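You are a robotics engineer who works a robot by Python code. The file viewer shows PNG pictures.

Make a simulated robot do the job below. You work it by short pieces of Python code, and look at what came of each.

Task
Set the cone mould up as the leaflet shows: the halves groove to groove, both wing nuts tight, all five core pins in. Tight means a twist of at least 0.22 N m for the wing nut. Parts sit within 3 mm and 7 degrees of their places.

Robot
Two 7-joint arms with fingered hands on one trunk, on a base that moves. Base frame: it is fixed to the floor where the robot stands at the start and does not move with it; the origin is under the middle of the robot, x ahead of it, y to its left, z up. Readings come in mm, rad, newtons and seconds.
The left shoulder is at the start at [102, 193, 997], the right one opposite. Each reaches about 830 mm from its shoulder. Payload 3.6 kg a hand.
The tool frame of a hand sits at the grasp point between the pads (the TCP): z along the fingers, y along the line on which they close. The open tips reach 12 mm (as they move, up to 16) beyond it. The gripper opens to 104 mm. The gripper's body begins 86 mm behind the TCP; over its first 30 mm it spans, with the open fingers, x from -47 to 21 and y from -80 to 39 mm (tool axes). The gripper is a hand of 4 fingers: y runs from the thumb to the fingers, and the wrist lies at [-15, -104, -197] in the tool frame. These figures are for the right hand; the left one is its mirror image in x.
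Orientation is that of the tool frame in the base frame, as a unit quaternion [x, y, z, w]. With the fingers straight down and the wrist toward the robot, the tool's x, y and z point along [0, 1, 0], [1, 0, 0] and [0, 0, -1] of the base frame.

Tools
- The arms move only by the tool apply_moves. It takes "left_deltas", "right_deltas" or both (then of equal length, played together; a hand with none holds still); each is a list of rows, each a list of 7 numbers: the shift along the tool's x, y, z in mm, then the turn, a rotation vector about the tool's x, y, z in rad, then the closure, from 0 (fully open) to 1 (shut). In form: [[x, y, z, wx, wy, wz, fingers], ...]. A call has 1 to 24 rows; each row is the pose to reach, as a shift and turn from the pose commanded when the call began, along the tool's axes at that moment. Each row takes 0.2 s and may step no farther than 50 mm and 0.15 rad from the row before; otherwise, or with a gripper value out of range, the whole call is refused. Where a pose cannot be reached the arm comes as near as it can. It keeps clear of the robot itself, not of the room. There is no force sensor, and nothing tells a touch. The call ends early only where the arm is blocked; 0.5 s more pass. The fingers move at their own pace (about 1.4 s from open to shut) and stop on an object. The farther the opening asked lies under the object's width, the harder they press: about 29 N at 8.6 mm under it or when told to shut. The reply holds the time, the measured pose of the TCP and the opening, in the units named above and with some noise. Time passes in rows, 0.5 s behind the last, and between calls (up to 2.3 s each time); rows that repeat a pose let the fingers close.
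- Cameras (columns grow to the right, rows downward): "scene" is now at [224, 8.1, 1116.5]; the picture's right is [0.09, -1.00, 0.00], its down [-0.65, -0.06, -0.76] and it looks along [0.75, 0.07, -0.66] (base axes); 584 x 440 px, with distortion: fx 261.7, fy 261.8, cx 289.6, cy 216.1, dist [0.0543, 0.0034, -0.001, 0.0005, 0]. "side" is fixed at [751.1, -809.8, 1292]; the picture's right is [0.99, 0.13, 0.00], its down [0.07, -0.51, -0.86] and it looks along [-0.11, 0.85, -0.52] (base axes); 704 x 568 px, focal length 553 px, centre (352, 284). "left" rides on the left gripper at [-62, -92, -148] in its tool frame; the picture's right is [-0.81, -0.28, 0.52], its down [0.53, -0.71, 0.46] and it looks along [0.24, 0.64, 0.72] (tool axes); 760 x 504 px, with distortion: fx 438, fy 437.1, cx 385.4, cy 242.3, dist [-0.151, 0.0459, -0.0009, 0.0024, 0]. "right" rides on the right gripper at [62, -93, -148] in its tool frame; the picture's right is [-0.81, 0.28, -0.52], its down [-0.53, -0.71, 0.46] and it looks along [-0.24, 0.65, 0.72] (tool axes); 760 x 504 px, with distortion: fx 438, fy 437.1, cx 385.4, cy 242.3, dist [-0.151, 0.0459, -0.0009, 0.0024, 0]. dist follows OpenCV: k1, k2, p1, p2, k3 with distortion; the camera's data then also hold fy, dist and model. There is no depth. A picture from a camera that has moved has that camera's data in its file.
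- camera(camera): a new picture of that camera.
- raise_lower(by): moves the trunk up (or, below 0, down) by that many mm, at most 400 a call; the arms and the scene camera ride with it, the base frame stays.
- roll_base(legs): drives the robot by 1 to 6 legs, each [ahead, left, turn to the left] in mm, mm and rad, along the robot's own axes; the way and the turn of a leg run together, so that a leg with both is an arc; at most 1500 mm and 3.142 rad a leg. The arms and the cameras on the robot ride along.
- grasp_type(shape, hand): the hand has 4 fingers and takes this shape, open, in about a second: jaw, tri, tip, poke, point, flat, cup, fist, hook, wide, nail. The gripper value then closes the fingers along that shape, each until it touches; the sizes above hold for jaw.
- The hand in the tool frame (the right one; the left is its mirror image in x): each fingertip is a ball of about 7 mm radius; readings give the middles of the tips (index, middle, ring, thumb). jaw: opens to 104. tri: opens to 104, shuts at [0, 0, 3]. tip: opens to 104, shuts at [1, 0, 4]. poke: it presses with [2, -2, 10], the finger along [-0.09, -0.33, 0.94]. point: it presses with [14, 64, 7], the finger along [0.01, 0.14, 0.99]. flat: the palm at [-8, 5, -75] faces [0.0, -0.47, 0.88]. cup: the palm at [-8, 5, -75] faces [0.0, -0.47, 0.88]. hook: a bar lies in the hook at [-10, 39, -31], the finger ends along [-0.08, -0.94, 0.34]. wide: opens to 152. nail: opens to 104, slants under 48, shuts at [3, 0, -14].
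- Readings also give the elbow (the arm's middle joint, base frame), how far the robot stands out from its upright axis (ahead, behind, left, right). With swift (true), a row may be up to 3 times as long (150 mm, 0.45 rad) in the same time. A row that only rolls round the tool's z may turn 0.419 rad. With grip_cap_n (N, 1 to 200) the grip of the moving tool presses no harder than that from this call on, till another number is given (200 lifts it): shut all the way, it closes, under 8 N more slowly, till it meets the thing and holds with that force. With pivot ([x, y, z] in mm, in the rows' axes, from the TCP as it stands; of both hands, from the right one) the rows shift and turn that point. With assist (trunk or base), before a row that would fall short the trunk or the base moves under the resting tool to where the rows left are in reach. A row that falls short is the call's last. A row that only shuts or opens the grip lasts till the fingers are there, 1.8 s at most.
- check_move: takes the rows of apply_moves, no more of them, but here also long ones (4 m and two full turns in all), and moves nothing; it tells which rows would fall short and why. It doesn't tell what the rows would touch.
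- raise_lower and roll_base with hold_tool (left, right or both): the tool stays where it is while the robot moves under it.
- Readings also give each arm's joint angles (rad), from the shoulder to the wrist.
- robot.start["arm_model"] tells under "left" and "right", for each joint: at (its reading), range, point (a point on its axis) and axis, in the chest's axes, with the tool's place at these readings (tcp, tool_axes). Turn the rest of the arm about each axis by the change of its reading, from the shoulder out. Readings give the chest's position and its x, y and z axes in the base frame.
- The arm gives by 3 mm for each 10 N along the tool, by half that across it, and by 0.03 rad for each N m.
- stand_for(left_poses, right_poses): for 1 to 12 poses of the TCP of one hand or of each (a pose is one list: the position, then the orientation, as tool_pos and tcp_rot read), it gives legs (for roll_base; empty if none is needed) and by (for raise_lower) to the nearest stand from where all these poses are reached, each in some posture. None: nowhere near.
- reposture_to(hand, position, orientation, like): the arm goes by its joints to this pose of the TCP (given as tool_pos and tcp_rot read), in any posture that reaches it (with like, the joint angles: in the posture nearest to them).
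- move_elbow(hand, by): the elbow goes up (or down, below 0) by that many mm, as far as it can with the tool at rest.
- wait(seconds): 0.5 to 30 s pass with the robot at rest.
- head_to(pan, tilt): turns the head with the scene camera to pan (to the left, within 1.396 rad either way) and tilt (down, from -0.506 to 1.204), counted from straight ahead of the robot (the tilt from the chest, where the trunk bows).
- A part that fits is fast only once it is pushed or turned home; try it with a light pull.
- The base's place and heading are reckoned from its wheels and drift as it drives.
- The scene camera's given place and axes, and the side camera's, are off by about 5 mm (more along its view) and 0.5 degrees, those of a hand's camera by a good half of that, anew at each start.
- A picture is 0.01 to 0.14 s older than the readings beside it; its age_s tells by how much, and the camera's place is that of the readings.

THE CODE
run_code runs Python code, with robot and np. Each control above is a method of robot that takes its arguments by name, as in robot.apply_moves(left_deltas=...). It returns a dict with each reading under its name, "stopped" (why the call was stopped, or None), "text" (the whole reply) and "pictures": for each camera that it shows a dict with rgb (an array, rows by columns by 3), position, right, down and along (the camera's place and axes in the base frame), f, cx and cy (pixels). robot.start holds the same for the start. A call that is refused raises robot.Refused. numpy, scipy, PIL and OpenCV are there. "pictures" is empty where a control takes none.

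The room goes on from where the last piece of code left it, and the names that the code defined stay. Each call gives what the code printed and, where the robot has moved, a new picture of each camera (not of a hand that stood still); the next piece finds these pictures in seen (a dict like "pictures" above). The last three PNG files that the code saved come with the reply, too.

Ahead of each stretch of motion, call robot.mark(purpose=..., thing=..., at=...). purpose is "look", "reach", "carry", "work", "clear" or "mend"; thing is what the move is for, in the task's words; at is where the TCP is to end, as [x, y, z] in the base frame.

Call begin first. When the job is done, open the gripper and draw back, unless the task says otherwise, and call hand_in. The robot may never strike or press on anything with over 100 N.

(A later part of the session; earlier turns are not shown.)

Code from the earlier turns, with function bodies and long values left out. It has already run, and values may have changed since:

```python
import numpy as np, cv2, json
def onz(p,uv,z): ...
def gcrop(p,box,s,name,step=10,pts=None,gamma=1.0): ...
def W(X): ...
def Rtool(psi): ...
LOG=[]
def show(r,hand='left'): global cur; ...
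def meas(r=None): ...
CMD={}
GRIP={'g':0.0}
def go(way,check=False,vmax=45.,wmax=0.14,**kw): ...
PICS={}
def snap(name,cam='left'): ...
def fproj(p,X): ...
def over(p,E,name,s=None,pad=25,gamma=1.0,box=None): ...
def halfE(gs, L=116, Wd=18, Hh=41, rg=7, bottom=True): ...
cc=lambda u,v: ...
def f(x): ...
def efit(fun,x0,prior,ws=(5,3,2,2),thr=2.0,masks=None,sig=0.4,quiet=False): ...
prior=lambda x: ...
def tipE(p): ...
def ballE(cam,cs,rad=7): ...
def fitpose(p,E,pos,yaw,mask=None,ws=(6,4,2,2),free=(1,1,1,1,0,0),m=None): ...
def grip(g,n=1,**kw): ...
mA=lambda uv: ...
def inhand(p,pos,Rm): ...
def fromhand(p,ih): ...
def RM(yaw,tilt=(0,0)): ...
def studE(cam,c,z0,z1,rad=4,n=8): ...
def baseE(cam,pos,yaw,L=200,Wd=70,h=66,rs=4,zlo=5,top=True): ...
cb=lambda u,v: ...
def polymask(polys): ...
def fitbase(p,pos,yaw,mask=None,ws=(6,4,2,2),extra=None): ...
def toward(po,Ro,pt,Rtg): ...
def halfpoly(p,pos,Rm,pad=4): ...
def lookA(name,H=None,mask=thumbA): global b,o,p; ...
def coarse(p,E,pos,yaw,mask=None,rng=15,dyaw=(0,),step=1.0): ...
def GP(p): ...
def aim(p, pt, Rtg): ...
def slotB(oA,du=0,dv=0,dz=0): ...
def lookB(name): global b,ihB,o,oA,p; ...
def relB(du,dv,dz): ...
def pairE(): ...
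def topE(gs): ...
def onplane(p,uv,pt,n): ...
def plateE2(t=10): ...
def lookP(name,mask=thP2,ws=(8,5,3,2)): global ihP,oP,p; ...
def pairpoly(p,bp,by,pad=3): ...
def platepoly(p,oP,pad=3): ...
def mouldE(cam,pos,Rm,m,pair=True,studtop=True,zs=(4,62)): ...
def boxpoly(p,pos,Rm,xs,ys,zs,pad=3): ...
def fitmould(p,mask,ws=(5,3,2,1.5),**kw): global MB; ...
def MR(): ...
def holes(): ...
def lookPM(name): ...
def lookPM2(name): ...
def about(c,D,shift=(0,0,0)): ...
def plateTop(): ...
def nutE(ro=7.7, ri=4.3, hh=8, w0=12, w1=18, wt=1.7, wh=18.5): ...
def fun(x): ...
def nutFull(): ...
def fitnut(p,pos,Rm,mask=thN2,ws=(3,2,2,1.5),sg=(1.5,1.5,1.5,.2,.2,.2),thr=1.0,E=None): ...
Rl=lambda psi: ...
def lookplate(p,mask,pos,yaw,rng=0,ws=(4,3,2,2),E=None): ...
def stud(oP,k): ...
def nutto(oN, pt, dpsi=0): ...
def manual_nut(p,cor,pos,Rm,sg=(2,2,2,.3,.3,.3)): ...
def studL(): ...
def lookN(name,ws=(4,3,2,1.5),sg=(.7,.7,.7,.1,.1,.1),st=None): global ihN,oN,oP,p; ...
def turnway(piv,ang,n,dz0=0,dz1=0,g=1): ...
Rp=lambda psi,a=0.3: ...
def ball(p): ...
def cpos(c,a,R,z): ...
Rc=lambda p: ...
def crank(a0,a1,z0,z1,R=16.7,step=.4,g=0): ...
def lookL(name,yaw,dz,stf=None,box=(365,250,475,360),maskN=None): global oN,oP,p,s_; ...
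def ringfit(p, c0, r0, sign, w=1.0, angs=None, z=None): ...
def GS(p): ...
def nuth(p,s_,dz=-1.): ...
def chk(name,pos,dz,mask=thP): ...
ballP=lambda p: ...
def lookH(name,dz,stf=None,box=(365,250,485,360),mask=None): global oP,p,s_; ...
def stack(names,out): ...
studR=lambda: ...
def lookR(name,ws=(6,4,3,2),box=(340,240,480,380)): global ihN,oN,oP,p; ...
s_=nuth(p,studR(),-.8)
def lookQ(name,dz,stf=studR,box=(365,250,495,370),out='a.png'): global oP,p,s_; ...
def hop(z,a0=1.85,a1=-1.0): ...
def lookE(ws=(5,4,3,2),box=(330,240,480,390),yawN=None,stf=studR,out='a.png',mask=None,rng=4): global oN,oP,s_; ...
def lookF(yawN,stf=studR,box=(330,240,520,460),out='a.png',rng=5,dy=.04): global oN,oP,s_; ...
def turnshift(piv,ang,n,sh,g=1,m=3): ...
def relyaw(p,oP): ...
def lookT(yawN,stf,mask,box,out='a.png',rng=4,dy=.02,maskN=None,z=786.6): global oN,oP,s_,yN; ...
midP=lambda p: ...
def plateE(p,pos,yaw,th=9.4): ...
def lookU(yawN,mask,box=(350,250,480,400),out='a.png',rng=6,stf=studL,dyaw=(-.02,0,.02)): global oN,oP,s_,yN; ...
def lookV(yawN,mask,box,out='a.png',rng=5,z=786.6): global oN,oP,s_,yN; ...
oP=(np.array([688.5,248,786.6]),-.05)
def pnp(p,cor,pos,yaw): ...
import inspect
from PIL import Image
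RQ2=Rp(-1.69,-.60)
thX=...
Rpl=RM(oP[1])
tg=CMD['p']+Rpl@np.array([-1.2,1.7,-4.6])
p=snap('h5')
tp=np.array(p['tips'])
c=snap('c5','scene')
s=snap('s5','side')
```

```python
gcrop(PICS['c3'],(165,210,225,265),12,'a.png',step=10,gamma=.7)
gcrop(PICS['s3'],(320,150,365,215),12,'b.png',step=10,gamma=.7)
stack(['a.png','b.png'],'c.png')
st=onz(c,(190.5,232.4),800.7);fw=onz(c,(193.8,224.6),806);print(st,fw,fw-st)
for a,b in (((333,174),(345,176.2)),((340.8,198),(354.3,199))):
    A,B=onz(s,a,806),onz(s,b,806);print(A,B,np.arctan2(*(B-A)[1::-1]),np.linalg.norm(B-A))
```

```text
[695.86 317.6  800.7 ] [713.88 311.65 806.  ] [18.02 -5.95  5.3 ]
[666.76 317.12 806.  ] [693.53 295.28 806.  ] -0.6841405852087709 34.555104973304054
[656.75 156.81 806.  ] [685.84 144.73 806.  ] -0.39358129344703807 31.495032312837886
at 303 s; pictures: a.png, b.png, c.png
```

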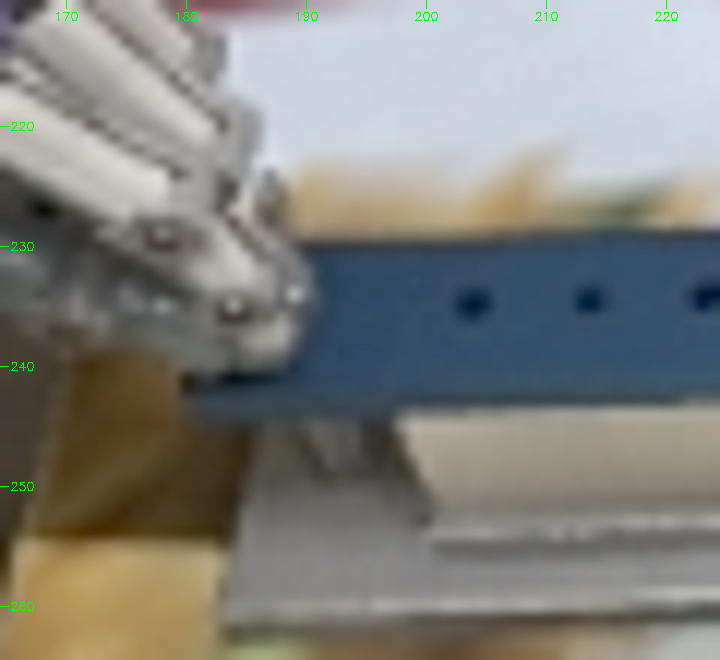

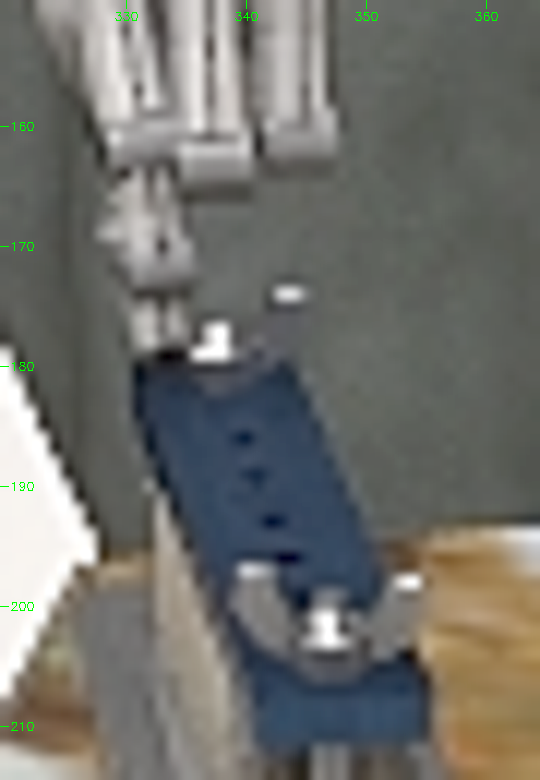

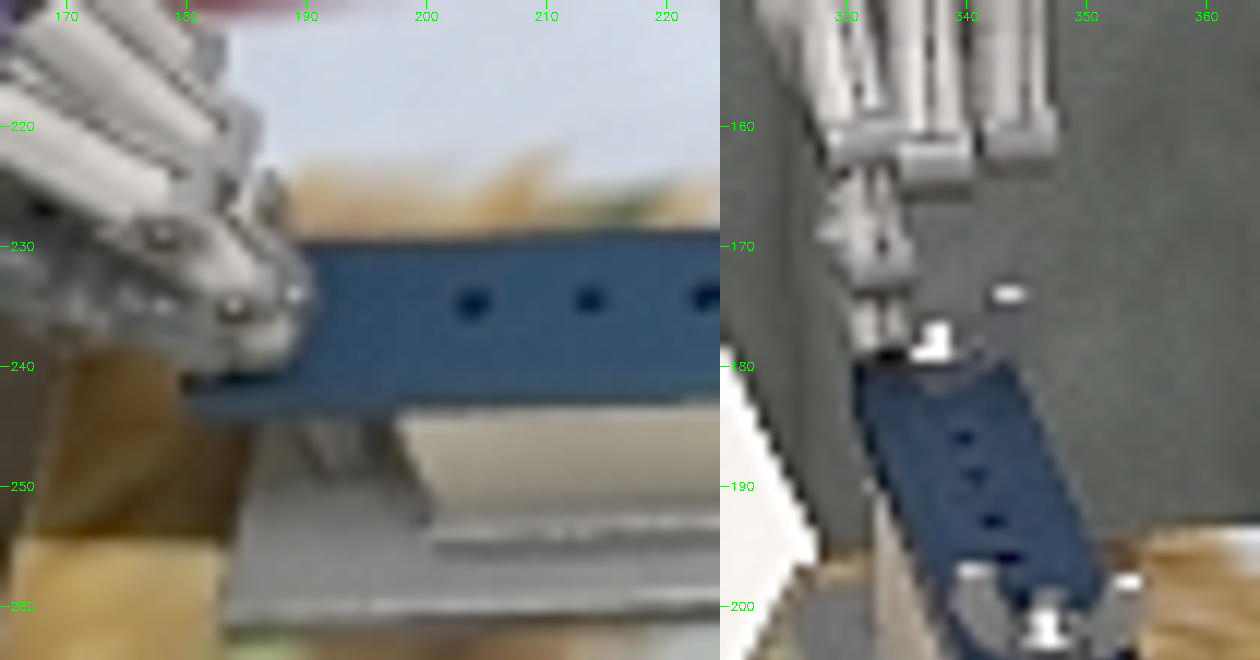

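```python
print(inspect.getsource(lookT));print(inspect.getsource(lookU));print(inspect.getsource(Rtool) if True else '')
print(list(PICS.keys())[-40:])
for l in LOG[-50:-24]:
    pp,Rm=meas(l)
    tp=np.array(l['left_fingertips'])
    yaw=np.arctan2(Rm[1,1],Rm[0,1]); pit=np.arcsin(Rm[2,1])
    print(round(l['time'],1),pp,'yaw %.3f pit %.3f'%(yaw,pit),'open',l['left_opening'],tp[0],tp[3],'| I',pp+Rm@tp[0],'Th',pp+Rm@tp[3])
for psi in (0.2,0.45,0.7):
    go([(CMD['p']+[-4,3,22],RQ2,1),(np.array([695,328,838.]),Rp(psi,.04),1),(np.array([695,328,779.]),Rp(psi,.04),1)],check=True)
```

```text
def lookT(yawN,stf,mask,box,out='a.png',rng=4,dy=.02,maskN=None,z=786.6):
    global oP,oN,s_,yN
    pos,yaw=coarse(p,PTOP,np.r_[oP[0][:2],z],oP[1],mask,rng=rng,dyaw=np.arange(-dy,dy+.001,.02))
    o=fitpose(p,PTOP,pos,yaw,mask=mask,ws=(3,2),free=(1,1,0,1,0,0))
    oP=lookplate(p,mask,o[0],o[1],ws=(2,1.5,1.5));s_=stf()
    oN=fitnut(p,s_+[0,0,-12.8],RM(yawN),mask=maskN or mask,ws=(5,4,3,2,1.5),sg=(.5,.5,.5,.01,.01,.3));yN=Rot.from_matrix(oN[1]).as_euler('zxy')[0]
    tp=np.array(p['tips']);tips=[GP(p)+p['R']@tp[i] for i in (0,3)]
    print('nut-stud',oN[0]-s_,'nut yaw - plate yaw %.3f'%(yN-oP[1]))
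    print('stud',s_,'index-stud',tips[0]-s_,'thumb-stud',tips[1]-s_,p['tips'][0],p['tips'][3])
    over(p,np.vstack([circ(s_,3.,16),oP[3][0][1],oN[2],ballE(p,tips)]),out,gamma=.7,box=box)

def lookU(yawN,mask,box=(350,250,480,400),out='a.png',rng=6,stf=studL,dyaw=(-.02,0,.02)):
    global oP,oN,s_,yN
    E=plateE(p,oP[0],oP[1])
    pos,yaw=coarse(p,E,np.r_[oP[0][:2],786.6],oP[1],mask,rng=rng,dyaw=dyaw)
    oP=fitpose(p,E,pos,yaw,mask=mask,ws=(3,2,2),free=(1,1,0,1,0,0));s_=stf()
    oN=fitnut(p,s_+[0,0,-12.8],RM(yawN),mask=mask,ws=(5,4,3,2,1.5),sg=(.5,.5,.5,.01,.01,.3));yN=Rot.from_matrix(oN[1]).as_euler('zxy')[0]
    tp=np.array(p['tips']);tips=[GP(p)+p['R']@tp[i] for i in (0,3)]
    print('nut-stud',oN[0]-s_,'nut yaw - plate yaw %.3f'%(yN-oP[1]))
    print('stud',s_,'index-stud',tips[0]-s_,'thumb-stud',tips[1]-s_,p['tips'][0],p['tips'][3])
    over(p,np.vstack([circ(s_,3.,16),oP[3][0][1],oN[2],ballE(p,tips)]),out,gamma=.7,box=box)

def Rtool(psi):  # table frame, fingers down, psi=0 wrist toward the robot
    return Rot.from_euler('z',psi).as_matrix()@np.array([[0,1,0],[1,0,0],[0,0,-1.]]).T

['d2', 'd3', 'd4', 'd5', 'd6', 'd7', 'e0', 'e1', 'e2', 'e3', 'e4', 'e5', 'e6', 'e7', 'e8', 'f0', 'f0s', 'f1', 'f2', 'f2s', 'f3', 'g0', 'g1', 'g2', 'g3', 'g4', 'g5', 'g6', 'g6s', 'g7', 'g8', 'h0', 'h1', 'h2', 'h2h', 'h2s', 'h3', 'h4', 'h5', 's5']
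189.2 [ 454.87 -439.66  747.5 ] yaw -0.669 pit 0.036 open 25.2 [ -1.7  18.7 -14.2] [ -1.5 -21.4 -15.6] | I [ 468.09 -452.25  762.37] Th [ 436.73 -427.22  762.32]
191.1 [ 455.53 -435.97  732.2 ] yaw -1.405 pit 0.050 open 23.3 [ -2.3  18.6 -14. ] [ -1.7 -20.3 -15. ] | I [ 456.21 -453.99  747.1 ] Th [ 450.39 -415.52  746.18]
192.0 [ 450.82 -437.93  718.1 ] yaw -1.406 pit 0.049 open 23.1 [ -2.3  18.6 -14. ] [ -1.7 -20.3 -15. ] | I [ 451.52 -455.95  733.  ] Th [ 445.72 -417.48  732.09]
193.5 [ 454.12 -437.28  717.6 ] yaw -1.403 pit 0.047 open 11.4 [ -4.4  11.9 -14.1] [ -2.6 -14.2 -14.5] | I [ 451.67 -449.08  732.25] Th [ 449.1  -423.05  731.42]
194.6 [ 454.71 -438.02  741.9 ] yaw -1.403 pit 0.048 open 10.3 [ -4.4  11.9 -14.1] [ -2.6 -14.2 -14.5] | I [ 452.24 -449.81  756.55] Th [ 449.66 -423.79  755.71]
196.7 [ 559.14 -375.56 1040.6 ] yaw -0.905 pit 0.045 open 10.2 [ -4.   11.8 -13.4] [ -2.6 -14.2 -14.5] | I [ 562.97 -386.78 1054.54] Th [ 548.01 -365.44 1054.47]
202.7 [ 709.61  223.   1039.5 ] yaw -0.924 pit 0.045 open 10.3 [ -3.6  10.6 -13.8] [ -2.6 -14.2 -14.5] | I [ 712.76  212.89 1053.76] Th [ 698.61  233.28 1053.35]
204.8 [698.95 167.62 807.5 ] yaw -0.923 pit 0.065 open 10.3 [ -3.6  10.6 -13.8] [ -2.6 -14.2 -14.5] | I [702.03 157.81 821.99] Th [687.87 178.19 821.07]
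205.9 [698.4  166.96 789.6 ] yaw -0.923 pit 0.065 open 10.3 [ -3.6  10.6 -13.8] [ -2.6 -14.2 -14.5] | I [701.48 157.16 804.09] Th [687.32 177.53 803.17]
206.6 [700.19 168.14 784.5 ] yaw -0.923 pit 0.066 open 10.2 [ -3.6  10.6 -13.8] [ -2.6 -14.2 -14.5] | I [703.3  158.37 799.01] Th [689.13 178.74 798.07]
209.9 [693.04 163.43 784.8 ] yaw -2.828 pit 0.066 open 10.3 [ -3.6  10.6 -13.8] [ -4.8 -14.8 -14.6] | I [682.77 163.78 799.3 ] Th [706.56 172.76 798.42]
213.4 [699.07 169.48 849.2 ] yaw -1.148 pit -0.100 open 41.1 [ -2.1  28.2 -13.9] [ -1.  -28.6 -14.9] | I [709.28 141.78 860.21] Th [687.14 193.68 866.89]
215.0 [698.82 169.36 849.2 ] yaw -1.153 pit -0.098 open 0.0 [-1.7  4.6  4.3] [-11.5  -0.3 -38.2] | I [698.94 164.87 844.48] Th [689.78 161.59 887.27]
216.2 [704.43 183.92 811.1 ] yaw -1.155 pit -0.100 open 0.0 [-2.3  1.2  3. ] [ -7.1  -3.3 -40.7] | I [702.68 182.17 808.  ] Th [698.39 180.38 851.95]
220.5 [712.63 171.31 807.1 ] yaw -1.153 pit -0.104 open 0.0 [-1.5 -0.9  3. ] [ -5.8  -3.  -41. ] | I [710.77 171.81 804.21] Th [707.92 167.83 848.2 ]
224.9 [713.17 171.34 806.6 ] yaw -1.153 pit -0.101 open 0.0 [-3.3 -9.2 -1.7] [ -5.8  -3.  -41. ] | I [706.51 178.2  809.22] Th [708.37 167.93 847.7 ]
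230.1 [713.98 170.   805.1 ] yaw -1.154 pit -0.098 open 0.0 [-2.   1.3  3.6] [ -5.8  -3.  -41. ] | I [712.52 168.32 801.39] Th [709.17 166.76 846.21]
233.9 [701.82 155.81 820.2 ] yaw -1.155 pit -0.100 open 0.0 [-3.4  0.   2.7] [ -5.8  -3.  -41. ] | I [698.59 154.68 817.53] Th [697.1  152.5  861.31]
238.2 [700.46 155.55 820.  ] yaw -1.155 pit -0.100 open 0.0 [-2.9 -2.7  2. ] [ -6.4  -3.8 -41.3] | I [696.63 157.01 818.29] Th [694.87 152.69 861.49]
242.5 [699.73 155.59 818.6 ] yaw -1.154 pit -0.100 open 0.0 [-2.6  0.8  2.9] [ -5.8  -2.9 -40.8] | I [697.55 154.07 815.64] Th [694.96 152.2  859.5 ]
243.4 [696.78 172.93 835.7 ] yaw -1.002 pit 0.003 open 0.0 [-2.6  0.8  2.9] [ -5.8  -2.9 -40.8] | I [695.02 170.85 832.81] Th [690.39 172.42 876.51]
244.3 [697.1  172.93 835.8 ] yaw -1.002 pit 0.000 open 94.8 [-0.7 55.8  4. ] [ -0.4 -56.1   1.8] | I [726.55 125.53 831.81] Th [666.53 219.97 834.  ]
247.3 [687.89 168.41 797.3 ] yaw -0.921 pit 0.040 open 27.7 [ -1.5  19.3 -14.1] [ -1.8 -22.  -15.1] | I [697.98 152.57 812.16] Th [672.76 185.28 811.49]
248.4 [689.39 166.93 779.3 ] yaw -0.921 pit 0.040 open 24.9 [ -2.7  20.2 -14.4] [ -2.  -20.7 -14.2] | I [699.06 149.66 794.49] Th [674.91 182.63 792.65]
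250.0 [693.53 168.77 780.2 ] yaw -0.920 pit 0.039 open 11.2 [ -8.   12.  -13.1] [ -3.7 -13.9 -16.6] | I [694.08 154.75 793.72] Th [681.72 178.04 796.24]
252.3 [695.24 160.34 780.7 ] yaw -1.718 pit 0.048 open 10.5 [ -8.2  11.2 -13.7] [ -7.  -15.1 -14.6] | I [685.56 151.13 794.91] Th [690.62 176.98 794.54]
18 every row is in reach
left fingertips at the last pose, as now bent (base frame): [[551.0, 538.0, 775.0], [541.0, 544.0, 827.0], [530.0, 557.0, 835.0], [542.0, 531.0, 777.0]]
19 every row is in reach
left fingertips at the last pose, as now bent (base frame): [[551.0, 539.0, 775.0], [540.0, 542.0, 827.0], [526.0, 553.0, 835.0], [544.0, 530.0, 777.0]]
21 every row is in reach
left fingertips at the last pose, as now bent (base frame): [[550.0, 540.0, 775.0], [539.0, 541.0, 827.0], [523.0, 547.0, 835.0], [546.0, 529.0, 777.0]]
at 303 s; pictures: scene, side
```

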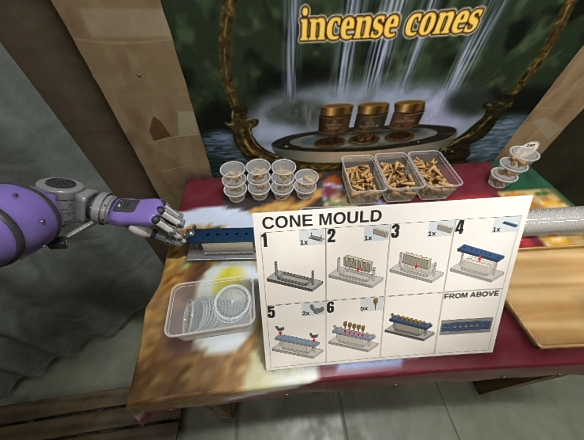

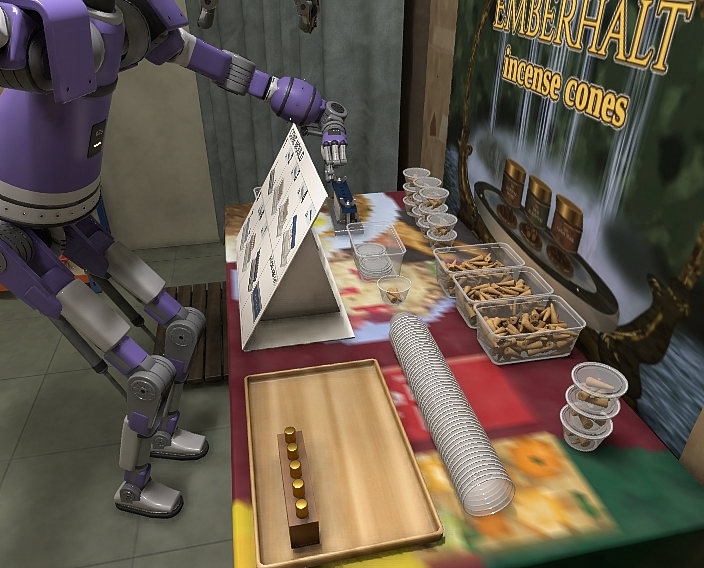

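```python
R55=Rp(.55,.04)
robot.mark(purpose="reach",thing="left wing nut",at=list(W(np.array([695,326,797.]))))
r=go([(CMD['p']+[-5,5,14],RQ2,1,1),(CMD['p']+[-3,2,36],Rp(-1.58,-.55),1,1),(np.array([696,327,838.]),R55,1)])
r=robot.grasp_type(shape='nail',hand='left');show(r);GRIP['g']=0
r=go([(np.array([696,327,832.]),R55,.75,1),(np.array([696,327,822.]),R55,.75,3),(np.array([696,326,799.]),R55,.75,3)])
p=snap('h6');Image.fromarray(p['rgb']).save('h6.png');print(p['tcp'],GP(p),p['tips'])
```

```text
t 308.5 stop None T [695.43 326.78 838.6 ] rpy [-0.002  0.042  0.55 ] open 2.3 elb [410. 474. 923.] q [ 0.72  0.66 -0.18  2.08  0.17 -1.87  1.14] base [139.6 166.8] -0.001 chest [132.2, 201.6, 1170.1]
  meas-cmd [-0.57 -0.22  0.6 ] [-0.0027  0.0003 -0.0004]
t 309.4 stop None T [695.97 326.8  838.7 ] rpy [-0.002  0.042  0.55 ] open 91.4 elb [412. 470. 924.] q [ 0.72  0.66 -0.18  2.08  0.17 -1.87  1.14] base [139.6 166.8] -0.001 chest [132.2, 201.6, 1170.1]
t 311.4 stop None T [695.28 326.94 800.3 ] rpy [-0.003  0.044  0.551] open 26.2 elb [398. 471. 916.] q [ 0.66  0.65 -0.21  2.02  0.13 -1.76  1.18] base [139.6 166.8] -0.001 chest [132.2, 201.6, 1170.3]
  meas-cmd [-0.72  0.94  1.3 ] [-0.0042  0.0016  0.0015]
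[695.28 326.94 800.3 ] [696.87 324.71 799.83] [[-1.6, 18.4, -13.7], [8.9, -5.0, -47.1], [25.3, -7.0, -55.6], [-1.8, -21.4, -14.5]]
at 311 s; pictures: scene, left, side, h6.png
```

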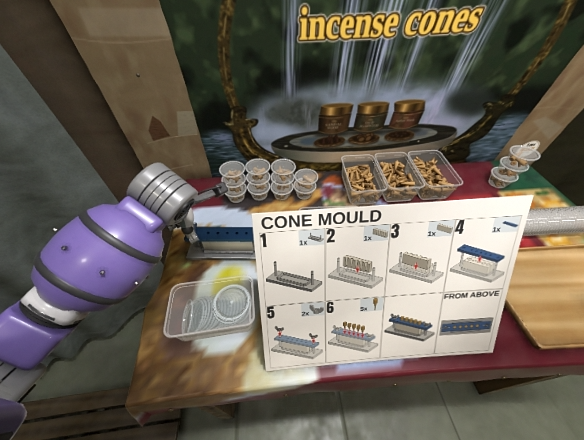

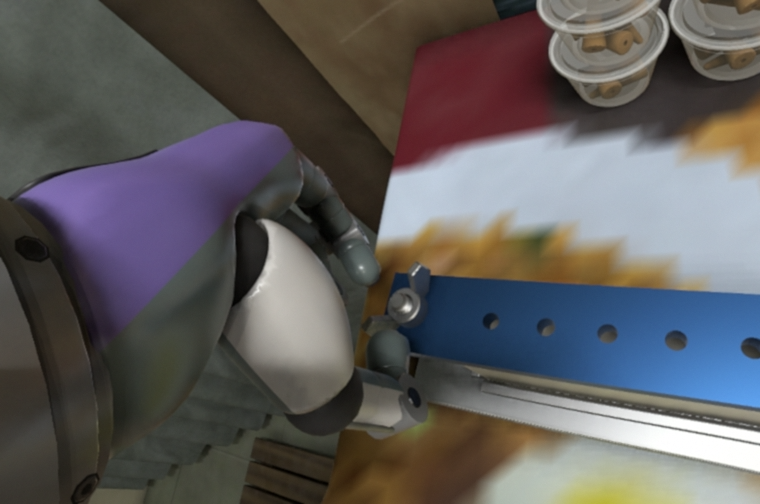

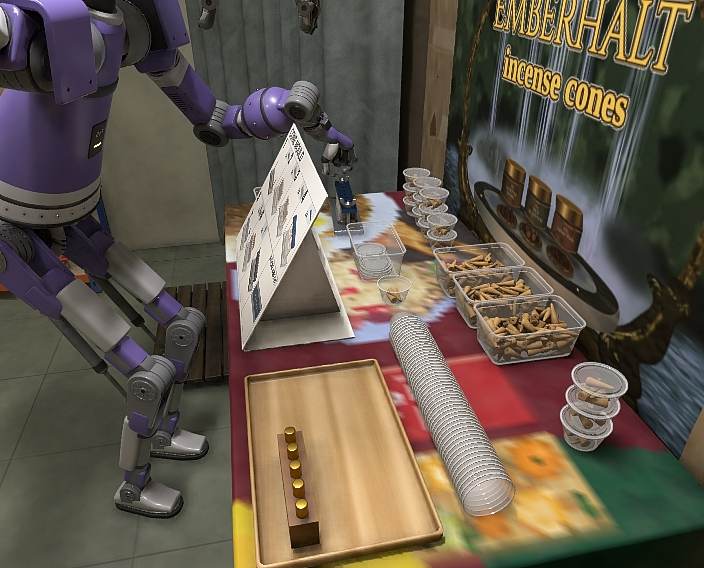

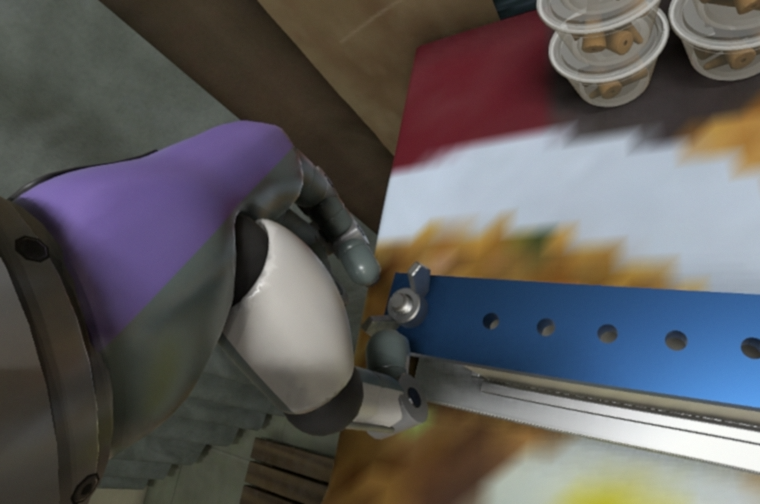

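```python
thY=polymask([[(0,0),(380,0),(384,285),(360,290),(366,335),(385,325),(412,335),(412,375),(432,400),(380,445),(100,504),(0,504)]])
lookT(-2.25,studL,thY,(340,240,480,380),rng=10,dy=.04)
gcrop(p,(340,240,480,380),6,'b.png',step=20,gamma=.7)
```

```text
coarse (np.float64(1315.4446368482747), np.float64(8.0), np.float64(-7.0), np.float64(-0.04))
n 87 med px 0.374
 pos [695.69 241.24 786.6 ] yaw -0.1003 tilt -0.0000 0.0000 sd [0.024 0.036 0.001 0.001 0.    0.   ]
n 99 med px 0.16
 pos [696.   241.39 785.39] yaw -0.1016 tilt -0.0000 0.0000 sd [0.036 0.031 0.121 0.001 0.    0.   ]
n 60 med px 0.425
 nut [704.67 321.66 786.4 ] zxy [-2.229  0.001  0.003] sd [0.14 0.23 0.36 0.01 0.01 0.01] in grasp [-6.64  5.62 13.21]
nut-stud [  0.49   0.28 -13.09] nut yaw - plate yaw -2.127
stud [704.18 321.39 799.49] index-stud [ 9.68 11.93 13.23] thumb-stud [-24.06  -9.05  15.76] [-1.6, 18.4, -13.7] [-1.8, -21.4, -14.5]
at 311 s; pictures: a.png, b.png
```

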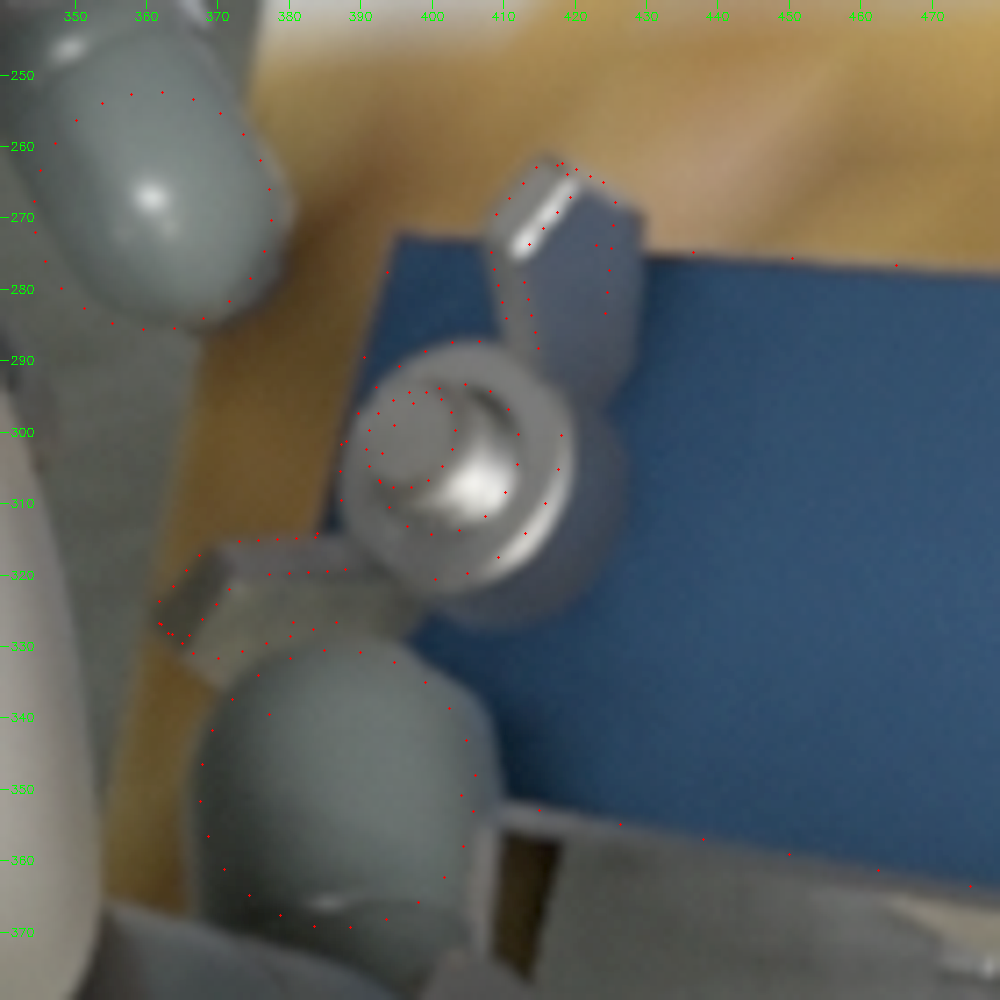

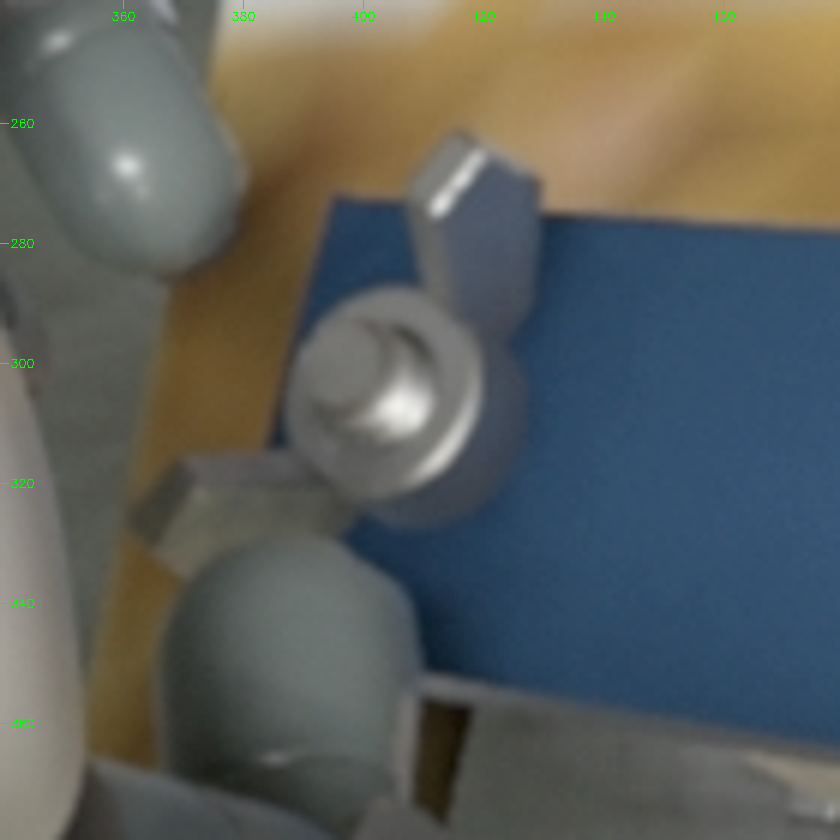

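```python
midN=np.array([-3.2,-1.2,-14.3])
d=np.r_[s_[:2],793.9]-(GP(p)+p['R']@midN);print(d)
tg=CMD['p']+d;print(tg)
robot.mark(purpose="work",thing="left wing nut",at=list(W(tg)))
r=go([(np.r_[tg[:2],793.],R55,.75,1),(tg,R55,.75,2),(tg,R55,.76,1),(tg,R55,1,1),(tg,R55,1,2)],grip_cap_n=20)
p=snap('h7');print(p['tcp'],GP(p),p['tips'])
thZ=polymask([[(0,0),(380,0),(392,262),(400,300),(385,300),(385,315),(415,310),(425,340),(420,375),(432,400),(380,445),(100,504),(0,504)]])
gcrop(p,(320,220,480,380),6,'b.png',step=20,gamma=.7)
```

```text
[  6.14  -0.32 -20.28]
[702.14 325.68 778.72]
t 314.2 stop None T [698.8  327.62 780.5 ] rpy [-0.     0.042  0.556] open 10.4 elb [393. 471. 912.] q [ 0.65  0.64 -0.22  1.96  0.1  -1.69  1.18] base [139.64 166.89] -0.001 chest [131.7, 201.7, 1170.3]
  meas-cmd [-3.34  1.94  1.78] [-0.0013  0.002   0.0059]
[698.8  327.62 780.5 ] [702.86 328.37 781.6 ] [[-11.4, 10.2, -14.4], [9.0, -4.6, -57.1], [25.7, -5.3, -64.1], [-2.8, -13.3, -15.4]]
at 314 s; pictures: scene, left, side, b.png
```

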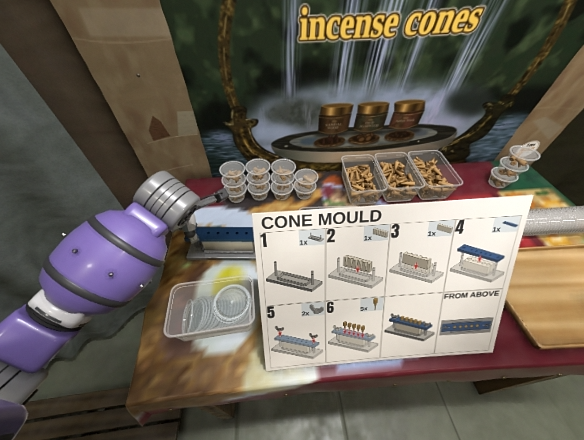

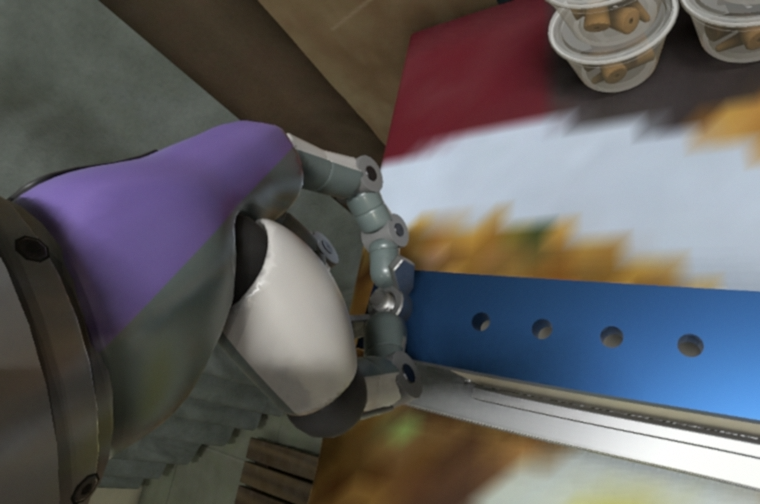

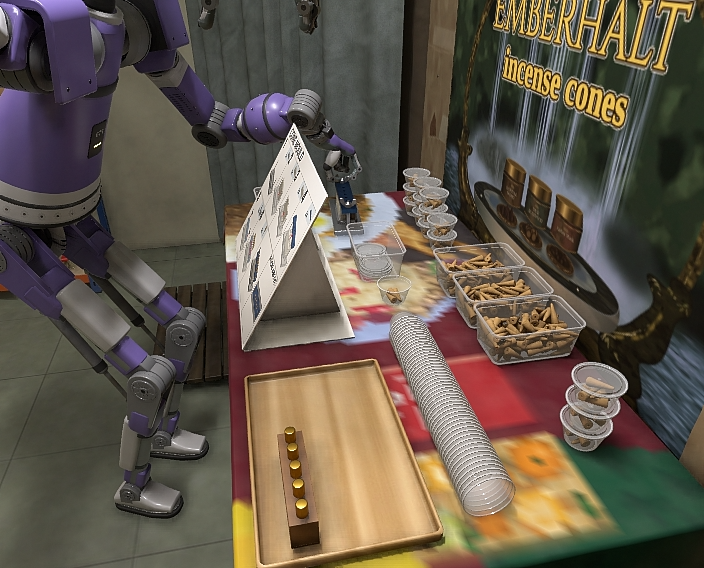

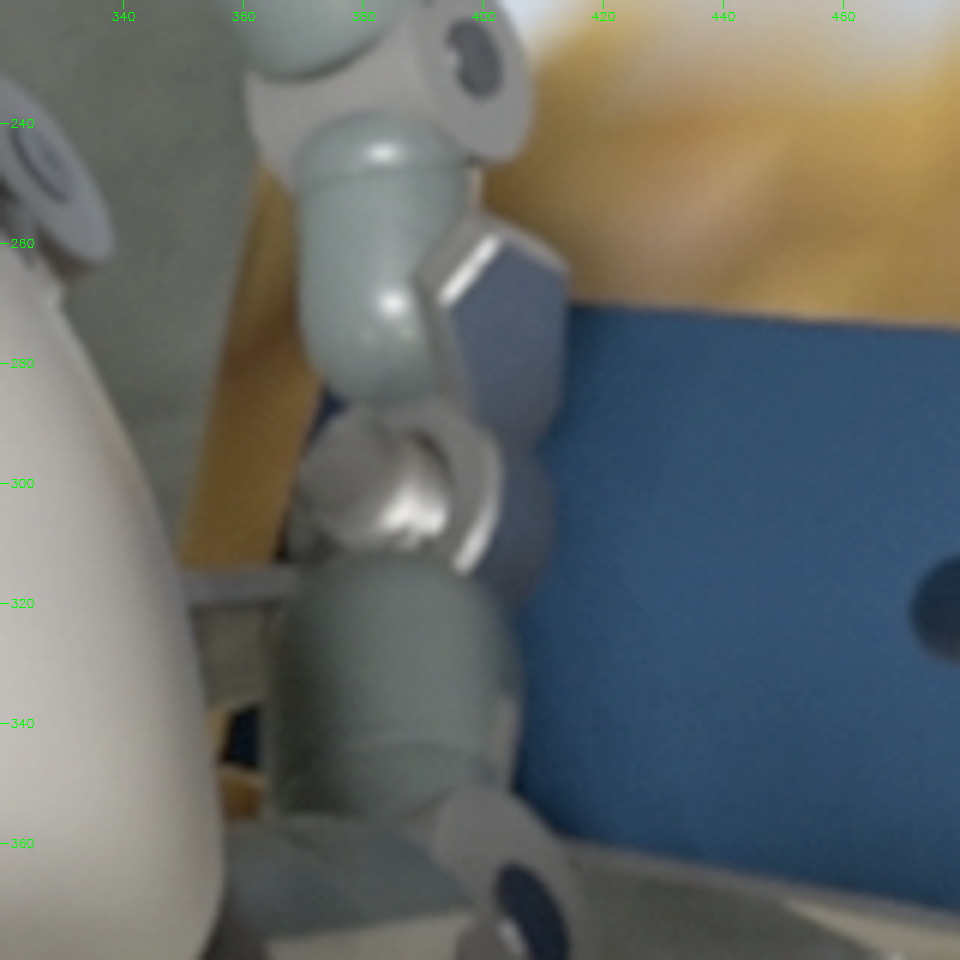

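```python
thZ=polymask([[(0,0),(380,0),(412,225),(408,248),(398,252),(388,265),(392,286),(368,286),(366,310),(398,312),(408,335),(410,350),(428,375),(420,402),(380,445),(100,504),(0,504)]])
lookT(-2.23,studL,thZ,(320,220,480,380),rng=6,dy=.02)
print('stud in tool',p['R'].T@(np.r_[s_[:2],794]-GP(p)))
for k in ('g0','g1','g2','g3','g4','g5','g6'):
    q=PICS[k];print(k,q['tcp'],GP(q),np.arctan2(q['R'][1,1],q['R'][0,1]).round(3),q['tips'][0],q['tips'][3])
for k in ('e6','e7','e8','f0','f1','f2','f3'):
    q=PICS[k];print(k,q['tcp'],GP(q),np.arctan2(q['R'][1,1],q['R'][0,1]).round(3),q['tips'][0],q['tips'][3])
```

```text
coarse (np.float64(1116.2864848719234), np.float64(1.0), np.float64(0.0), np.float64(0.0))
n 85 med px 0.301
 pos [696.6  241.51 786.6 ] yaw -0.1028 tilt -0.0000 0.0000 sd [0.021 0.03  0.001 0.001 0.    0.   ]
n 85 med px 0.225
 pos [696.76 241.6  785.91] yaw -0.1027 tilt -0.0000 0.0000 sd [0.037 0.036 0.132 0.001 0.    0.   ]
n 32 med px 0.284
 nut [705.14 321.18 787.51] zxy [-2.384 -0.01   0.009] sd [0.16 0.24 0.37 0.01 0.01 0.01] in grasp [-7.31 -2.1  -5.82]
nut-stud [  0.12  -0.41 -12.5 ] nut yaw - plate yaw -2.281
stud [705.02 321.6  800.01] index-stud [13.02  2.79 -4.46] thumb-stud [-11.42  -2.27  -2.46] [-11.4, 10.2, -14.4] [-2.8, -13.3, -15.4]
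stud in tool [ -6.9   -2.26 -12.31]
g0 [697.01 326.76 823.9 ] [699.06 324.31 825.54] -0.269 [0.4, 19.9, 3.6] [-0.1, -20.6, 3.0]
g1 [698.81 324.33 799.3 ] [702.1  323.36 802.62] -0.27 [0.4, 19.9, 3.6] [-0.1, -20.6, 3.0]
g2 [697.89 325.92 798.7 ] [698.9  321.74 799.  ] -0.268 [-1.8, 13.8, 3.1] [-0.2, -12.7, 3.0]
g3 [699.92 324.15 800.9 ] [698.82 321.79 803.48] -1.164 [-3.0, 6.5, 1.8] [-2.9, -6.3, 0.6]
g4 [699.43 323.05 800.1 ] [699.11 320.06 803.76] -1.17 [-1.0, 11.8, 1.8] [-1.9, -7.7, 0.7]
g5 [697.63 327.92 797.7 ] [695.38 325.26 798.9 ] -2.174 [0.6, 17.2, 3.7] [-0.7, -19.4, 2.8]
g6 [694.77 327.01 798.4 ] [691.4  324.83 799.71] -2.787 [-0.2, 18.0, 4.9] [-2.1, -18.1, 2.6]
e6 [685.3  157.35 781.5 ] [682.53 157.14 783.18] -2.996 [-5.9, 10.5, -14.6] [-9.0, -13.4, -14.8]
e7 [684.05 158.63 781.8 ] [681.6  158.86 782.9 ] 2.992 [-2.1, 10.4, -14.1] [-9.7, -12.6, -14.8]
e8 [682.47 156.53 780.4 ] [680.15 158.58 782.9 ] 2.982 [-2.3, 21.0, -14.7] [-0.1, -25.1, -14.9]
f0 [698.36 157.13 839.7 ] [695.94 153.88 839.73] -1.864 [-0.4, 31.4, 4.4] [-1.1, -35.2, 2.5]
f1 [698.39 152.67 801.3 ] [695.58 148.28 801.93] -1.864 [-0.2, 23.8, 3.5] [0.2, -24.3, 3.1]
f2 [697.92 155.27 791.2 ] [695.76 151.22 791.61] -1.862 [-1.8, 12.9, 4.1] [-0.8, -12.2, 2.7]
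f3 [696.97 154.97 805.7 ] [695.44 152.65 806.55] -1.864 [-0.8, 25.2, 4.0] [0.0, -25.8, 2.6]
at 314 s; pictures: a.png
```

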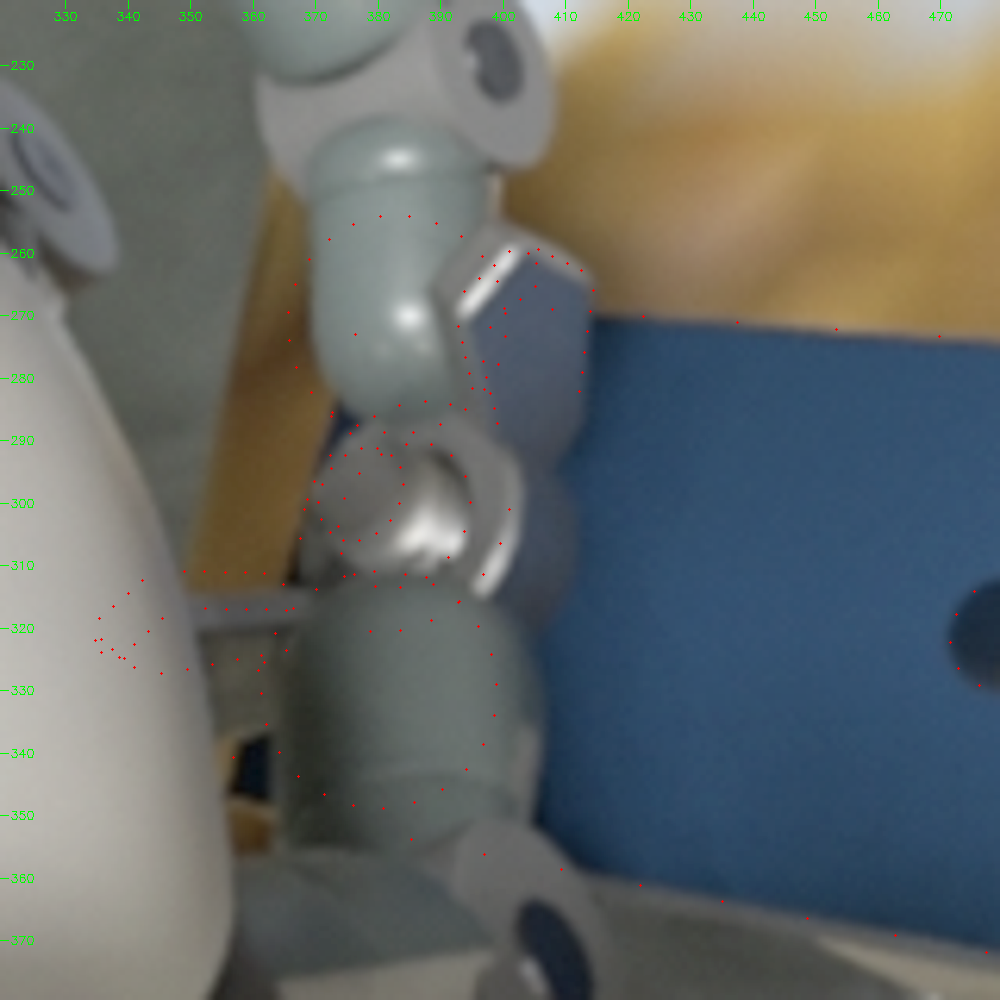

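```python
piv=CMD['p']+CMD['R']@np.array([-5.,-1.5,0]);print(piv)
way=turnway(piv,-.85,7)
robot.mark(purpose="work",thing="left wing nut",at=list(W(way[-1][0])))
r=go(way,grip_cap_n=22)
p=snap('h8');print(p['tcp'],GP(p),p['tips'])
gcrop(p,(320,220,480,380),6,'b.png',step=20,gamma=.7)
```

```text
[703.48 320.63 778.78]
t 316.1 stop None T [705.52 328.98 780.8 ] rpy [ 0.001  0.037 -0.292] open 10.3 elb [388. 545. 974.] q [ 0.54  0.95 -0.2   1.93  0.65 -1.11  0.5 ] base [139.64 166.89] -0.001 chest [131.8, 202.1, 1169.8]
  meas-cmd [-0.87  4.01  2.08] [-0.0002 -0.0033  0.0079]
[705.52 328.98 780.8 ] [706.64 325.19 781.95] [[-5.3, 12.1, -13.5], [9.6, -1.7, -59.1], [25.4, -5.3, -66.3], [-8.9, -13.8, -15.4]]
at 316 s; pictures: scene, left, side, b.png
```

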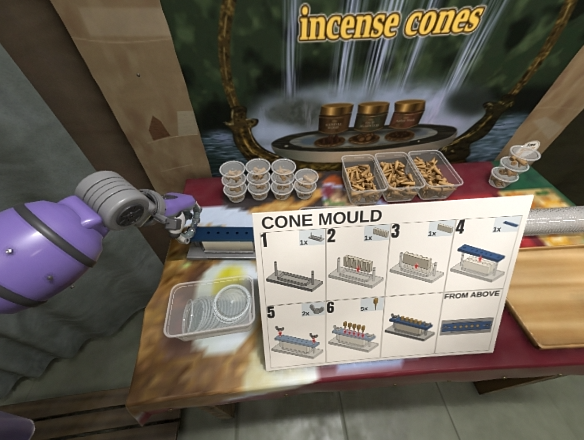

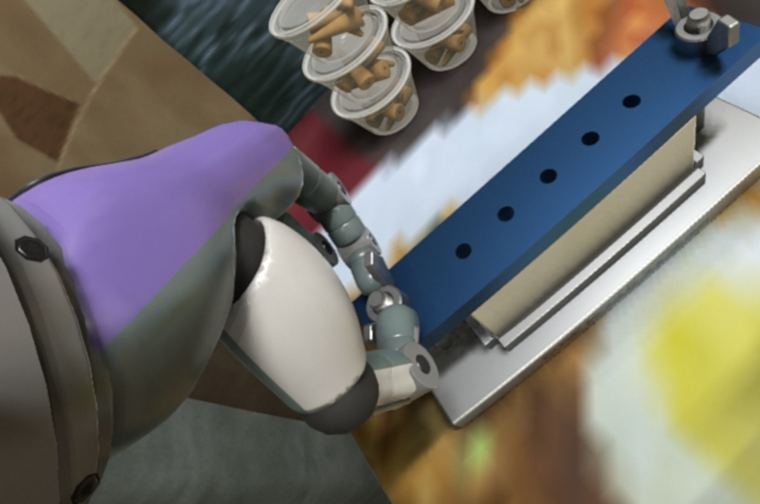

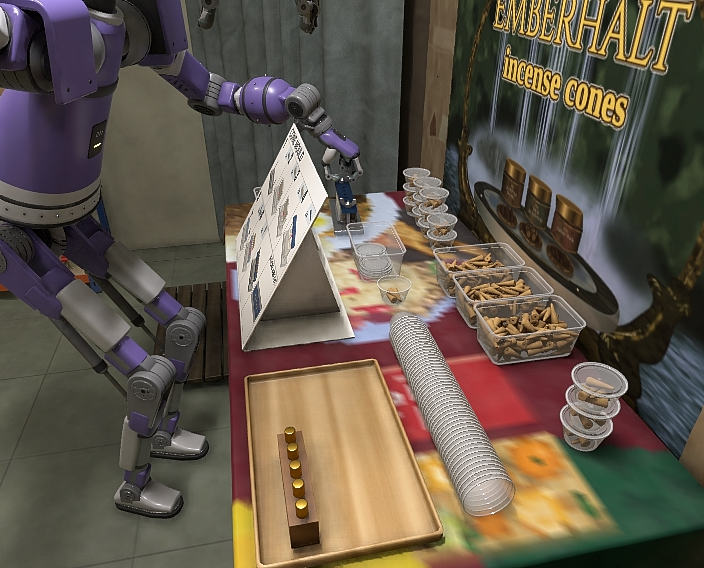

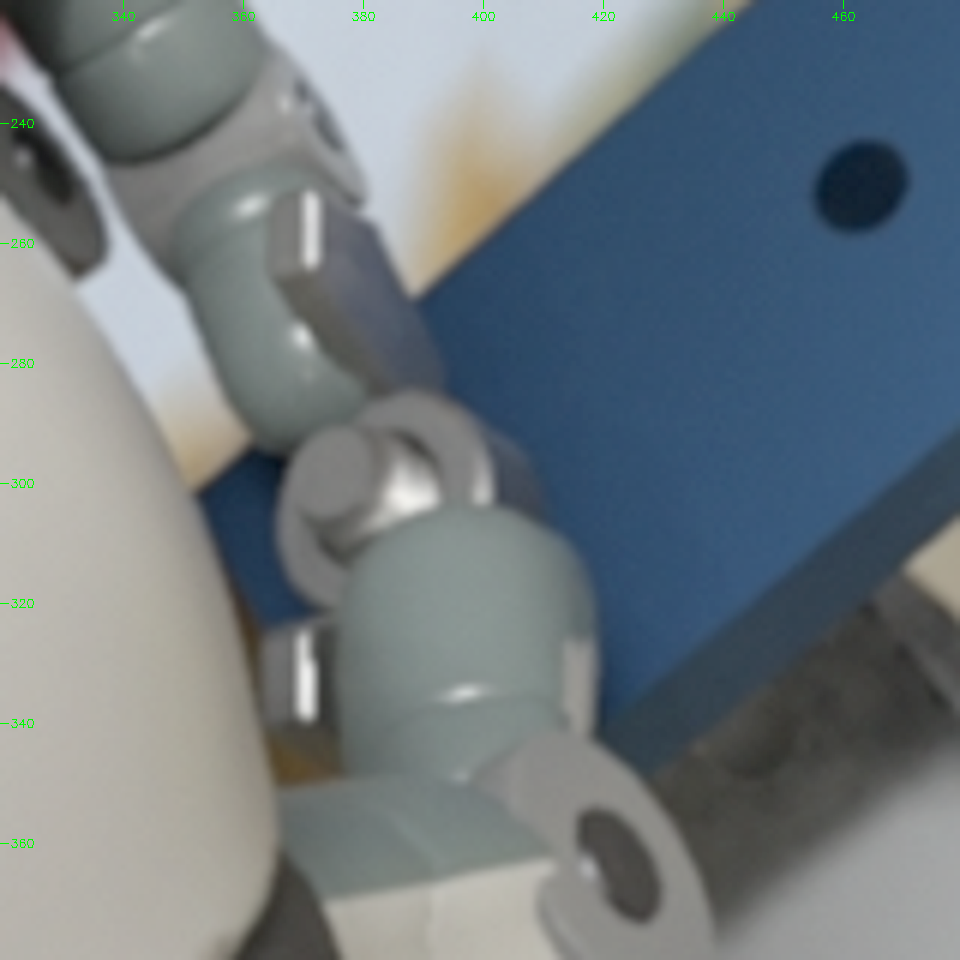

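```python
thW=polymask([[(0,0),(300,0),(300,140),(365,225),(382,250),(366,248),(361,262),(372,280),(380,285),(366,293),(352,296),(350,302),(362,335),(376,345),(376,312),(395,302),(412,308),(421,325),(421,342),(438,360),(440,385),(380,445),(100,504),(0,504)]])
lookT(-2.26,studL,thW,(320,220,480,380),rng=5,dy=.02)
print('stud in tool',p['R'].T@(np.r_[s_[:2],794]-GP(p)))
# wing-top highlights, near and far
A=onz(p,(370.4,332.5),s_[2]+5.3);B=onz(p,(371.2,257.7),s_[2]+5.3);print(A-s_,B-s_,np.arctan2(*(B-A)[1::-1])-np.pi/2)
q=PICS['e7'];gcrop(q,(320,220,480,380),6,'b.png',step=20,gamma=.7)
```

```text
coarse (np.float64(1596.3440665464573), np.float64(-2.0), np.float64(-2.0), np.float64(0.0))
n 118 med px 0.111
 pos [694.63 239.62 786.6 ] yaw -0.1018 tilt -0.0000 0.0000 sd [0.021 0.03  0.001 0.001 0.    0.   ]
n 117 med px 0.107
 pos [694.69 239.59 786.5 ] yaw -0.1018 tilt -0.0000 0.0000 sd [0.066 0.047 0.105 0.001 0.    0.   ]
n 52 med px 0.368
 nut [703.03 319.59 788.06] zxy [-2.181 -0.007 -0.   ] sd [0.27 0.08 0.33 0.01 0.01 0.01] in grasp [-6.39 -2.06 -6.04]
nut-stud [  0.15  -0.   -12.54] nut yaw - plate yaw -2.079
stud [702.88 319.59 800.6 ] index-stud [14.28 -3.12 -5.6 ] thumb-stud [-11.48   0.87  -2.76] [-5.3, 12.1, -13.5] [-8.9, -13.8, -15.4]
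stud in tool [ -6.43  -2.43 -11.97]
[-12.67   8.12   5.3 ] [11.41 -9.71  5.3 ] -2.208046925472386
at 316 s; pictures: a.png, b.png
```

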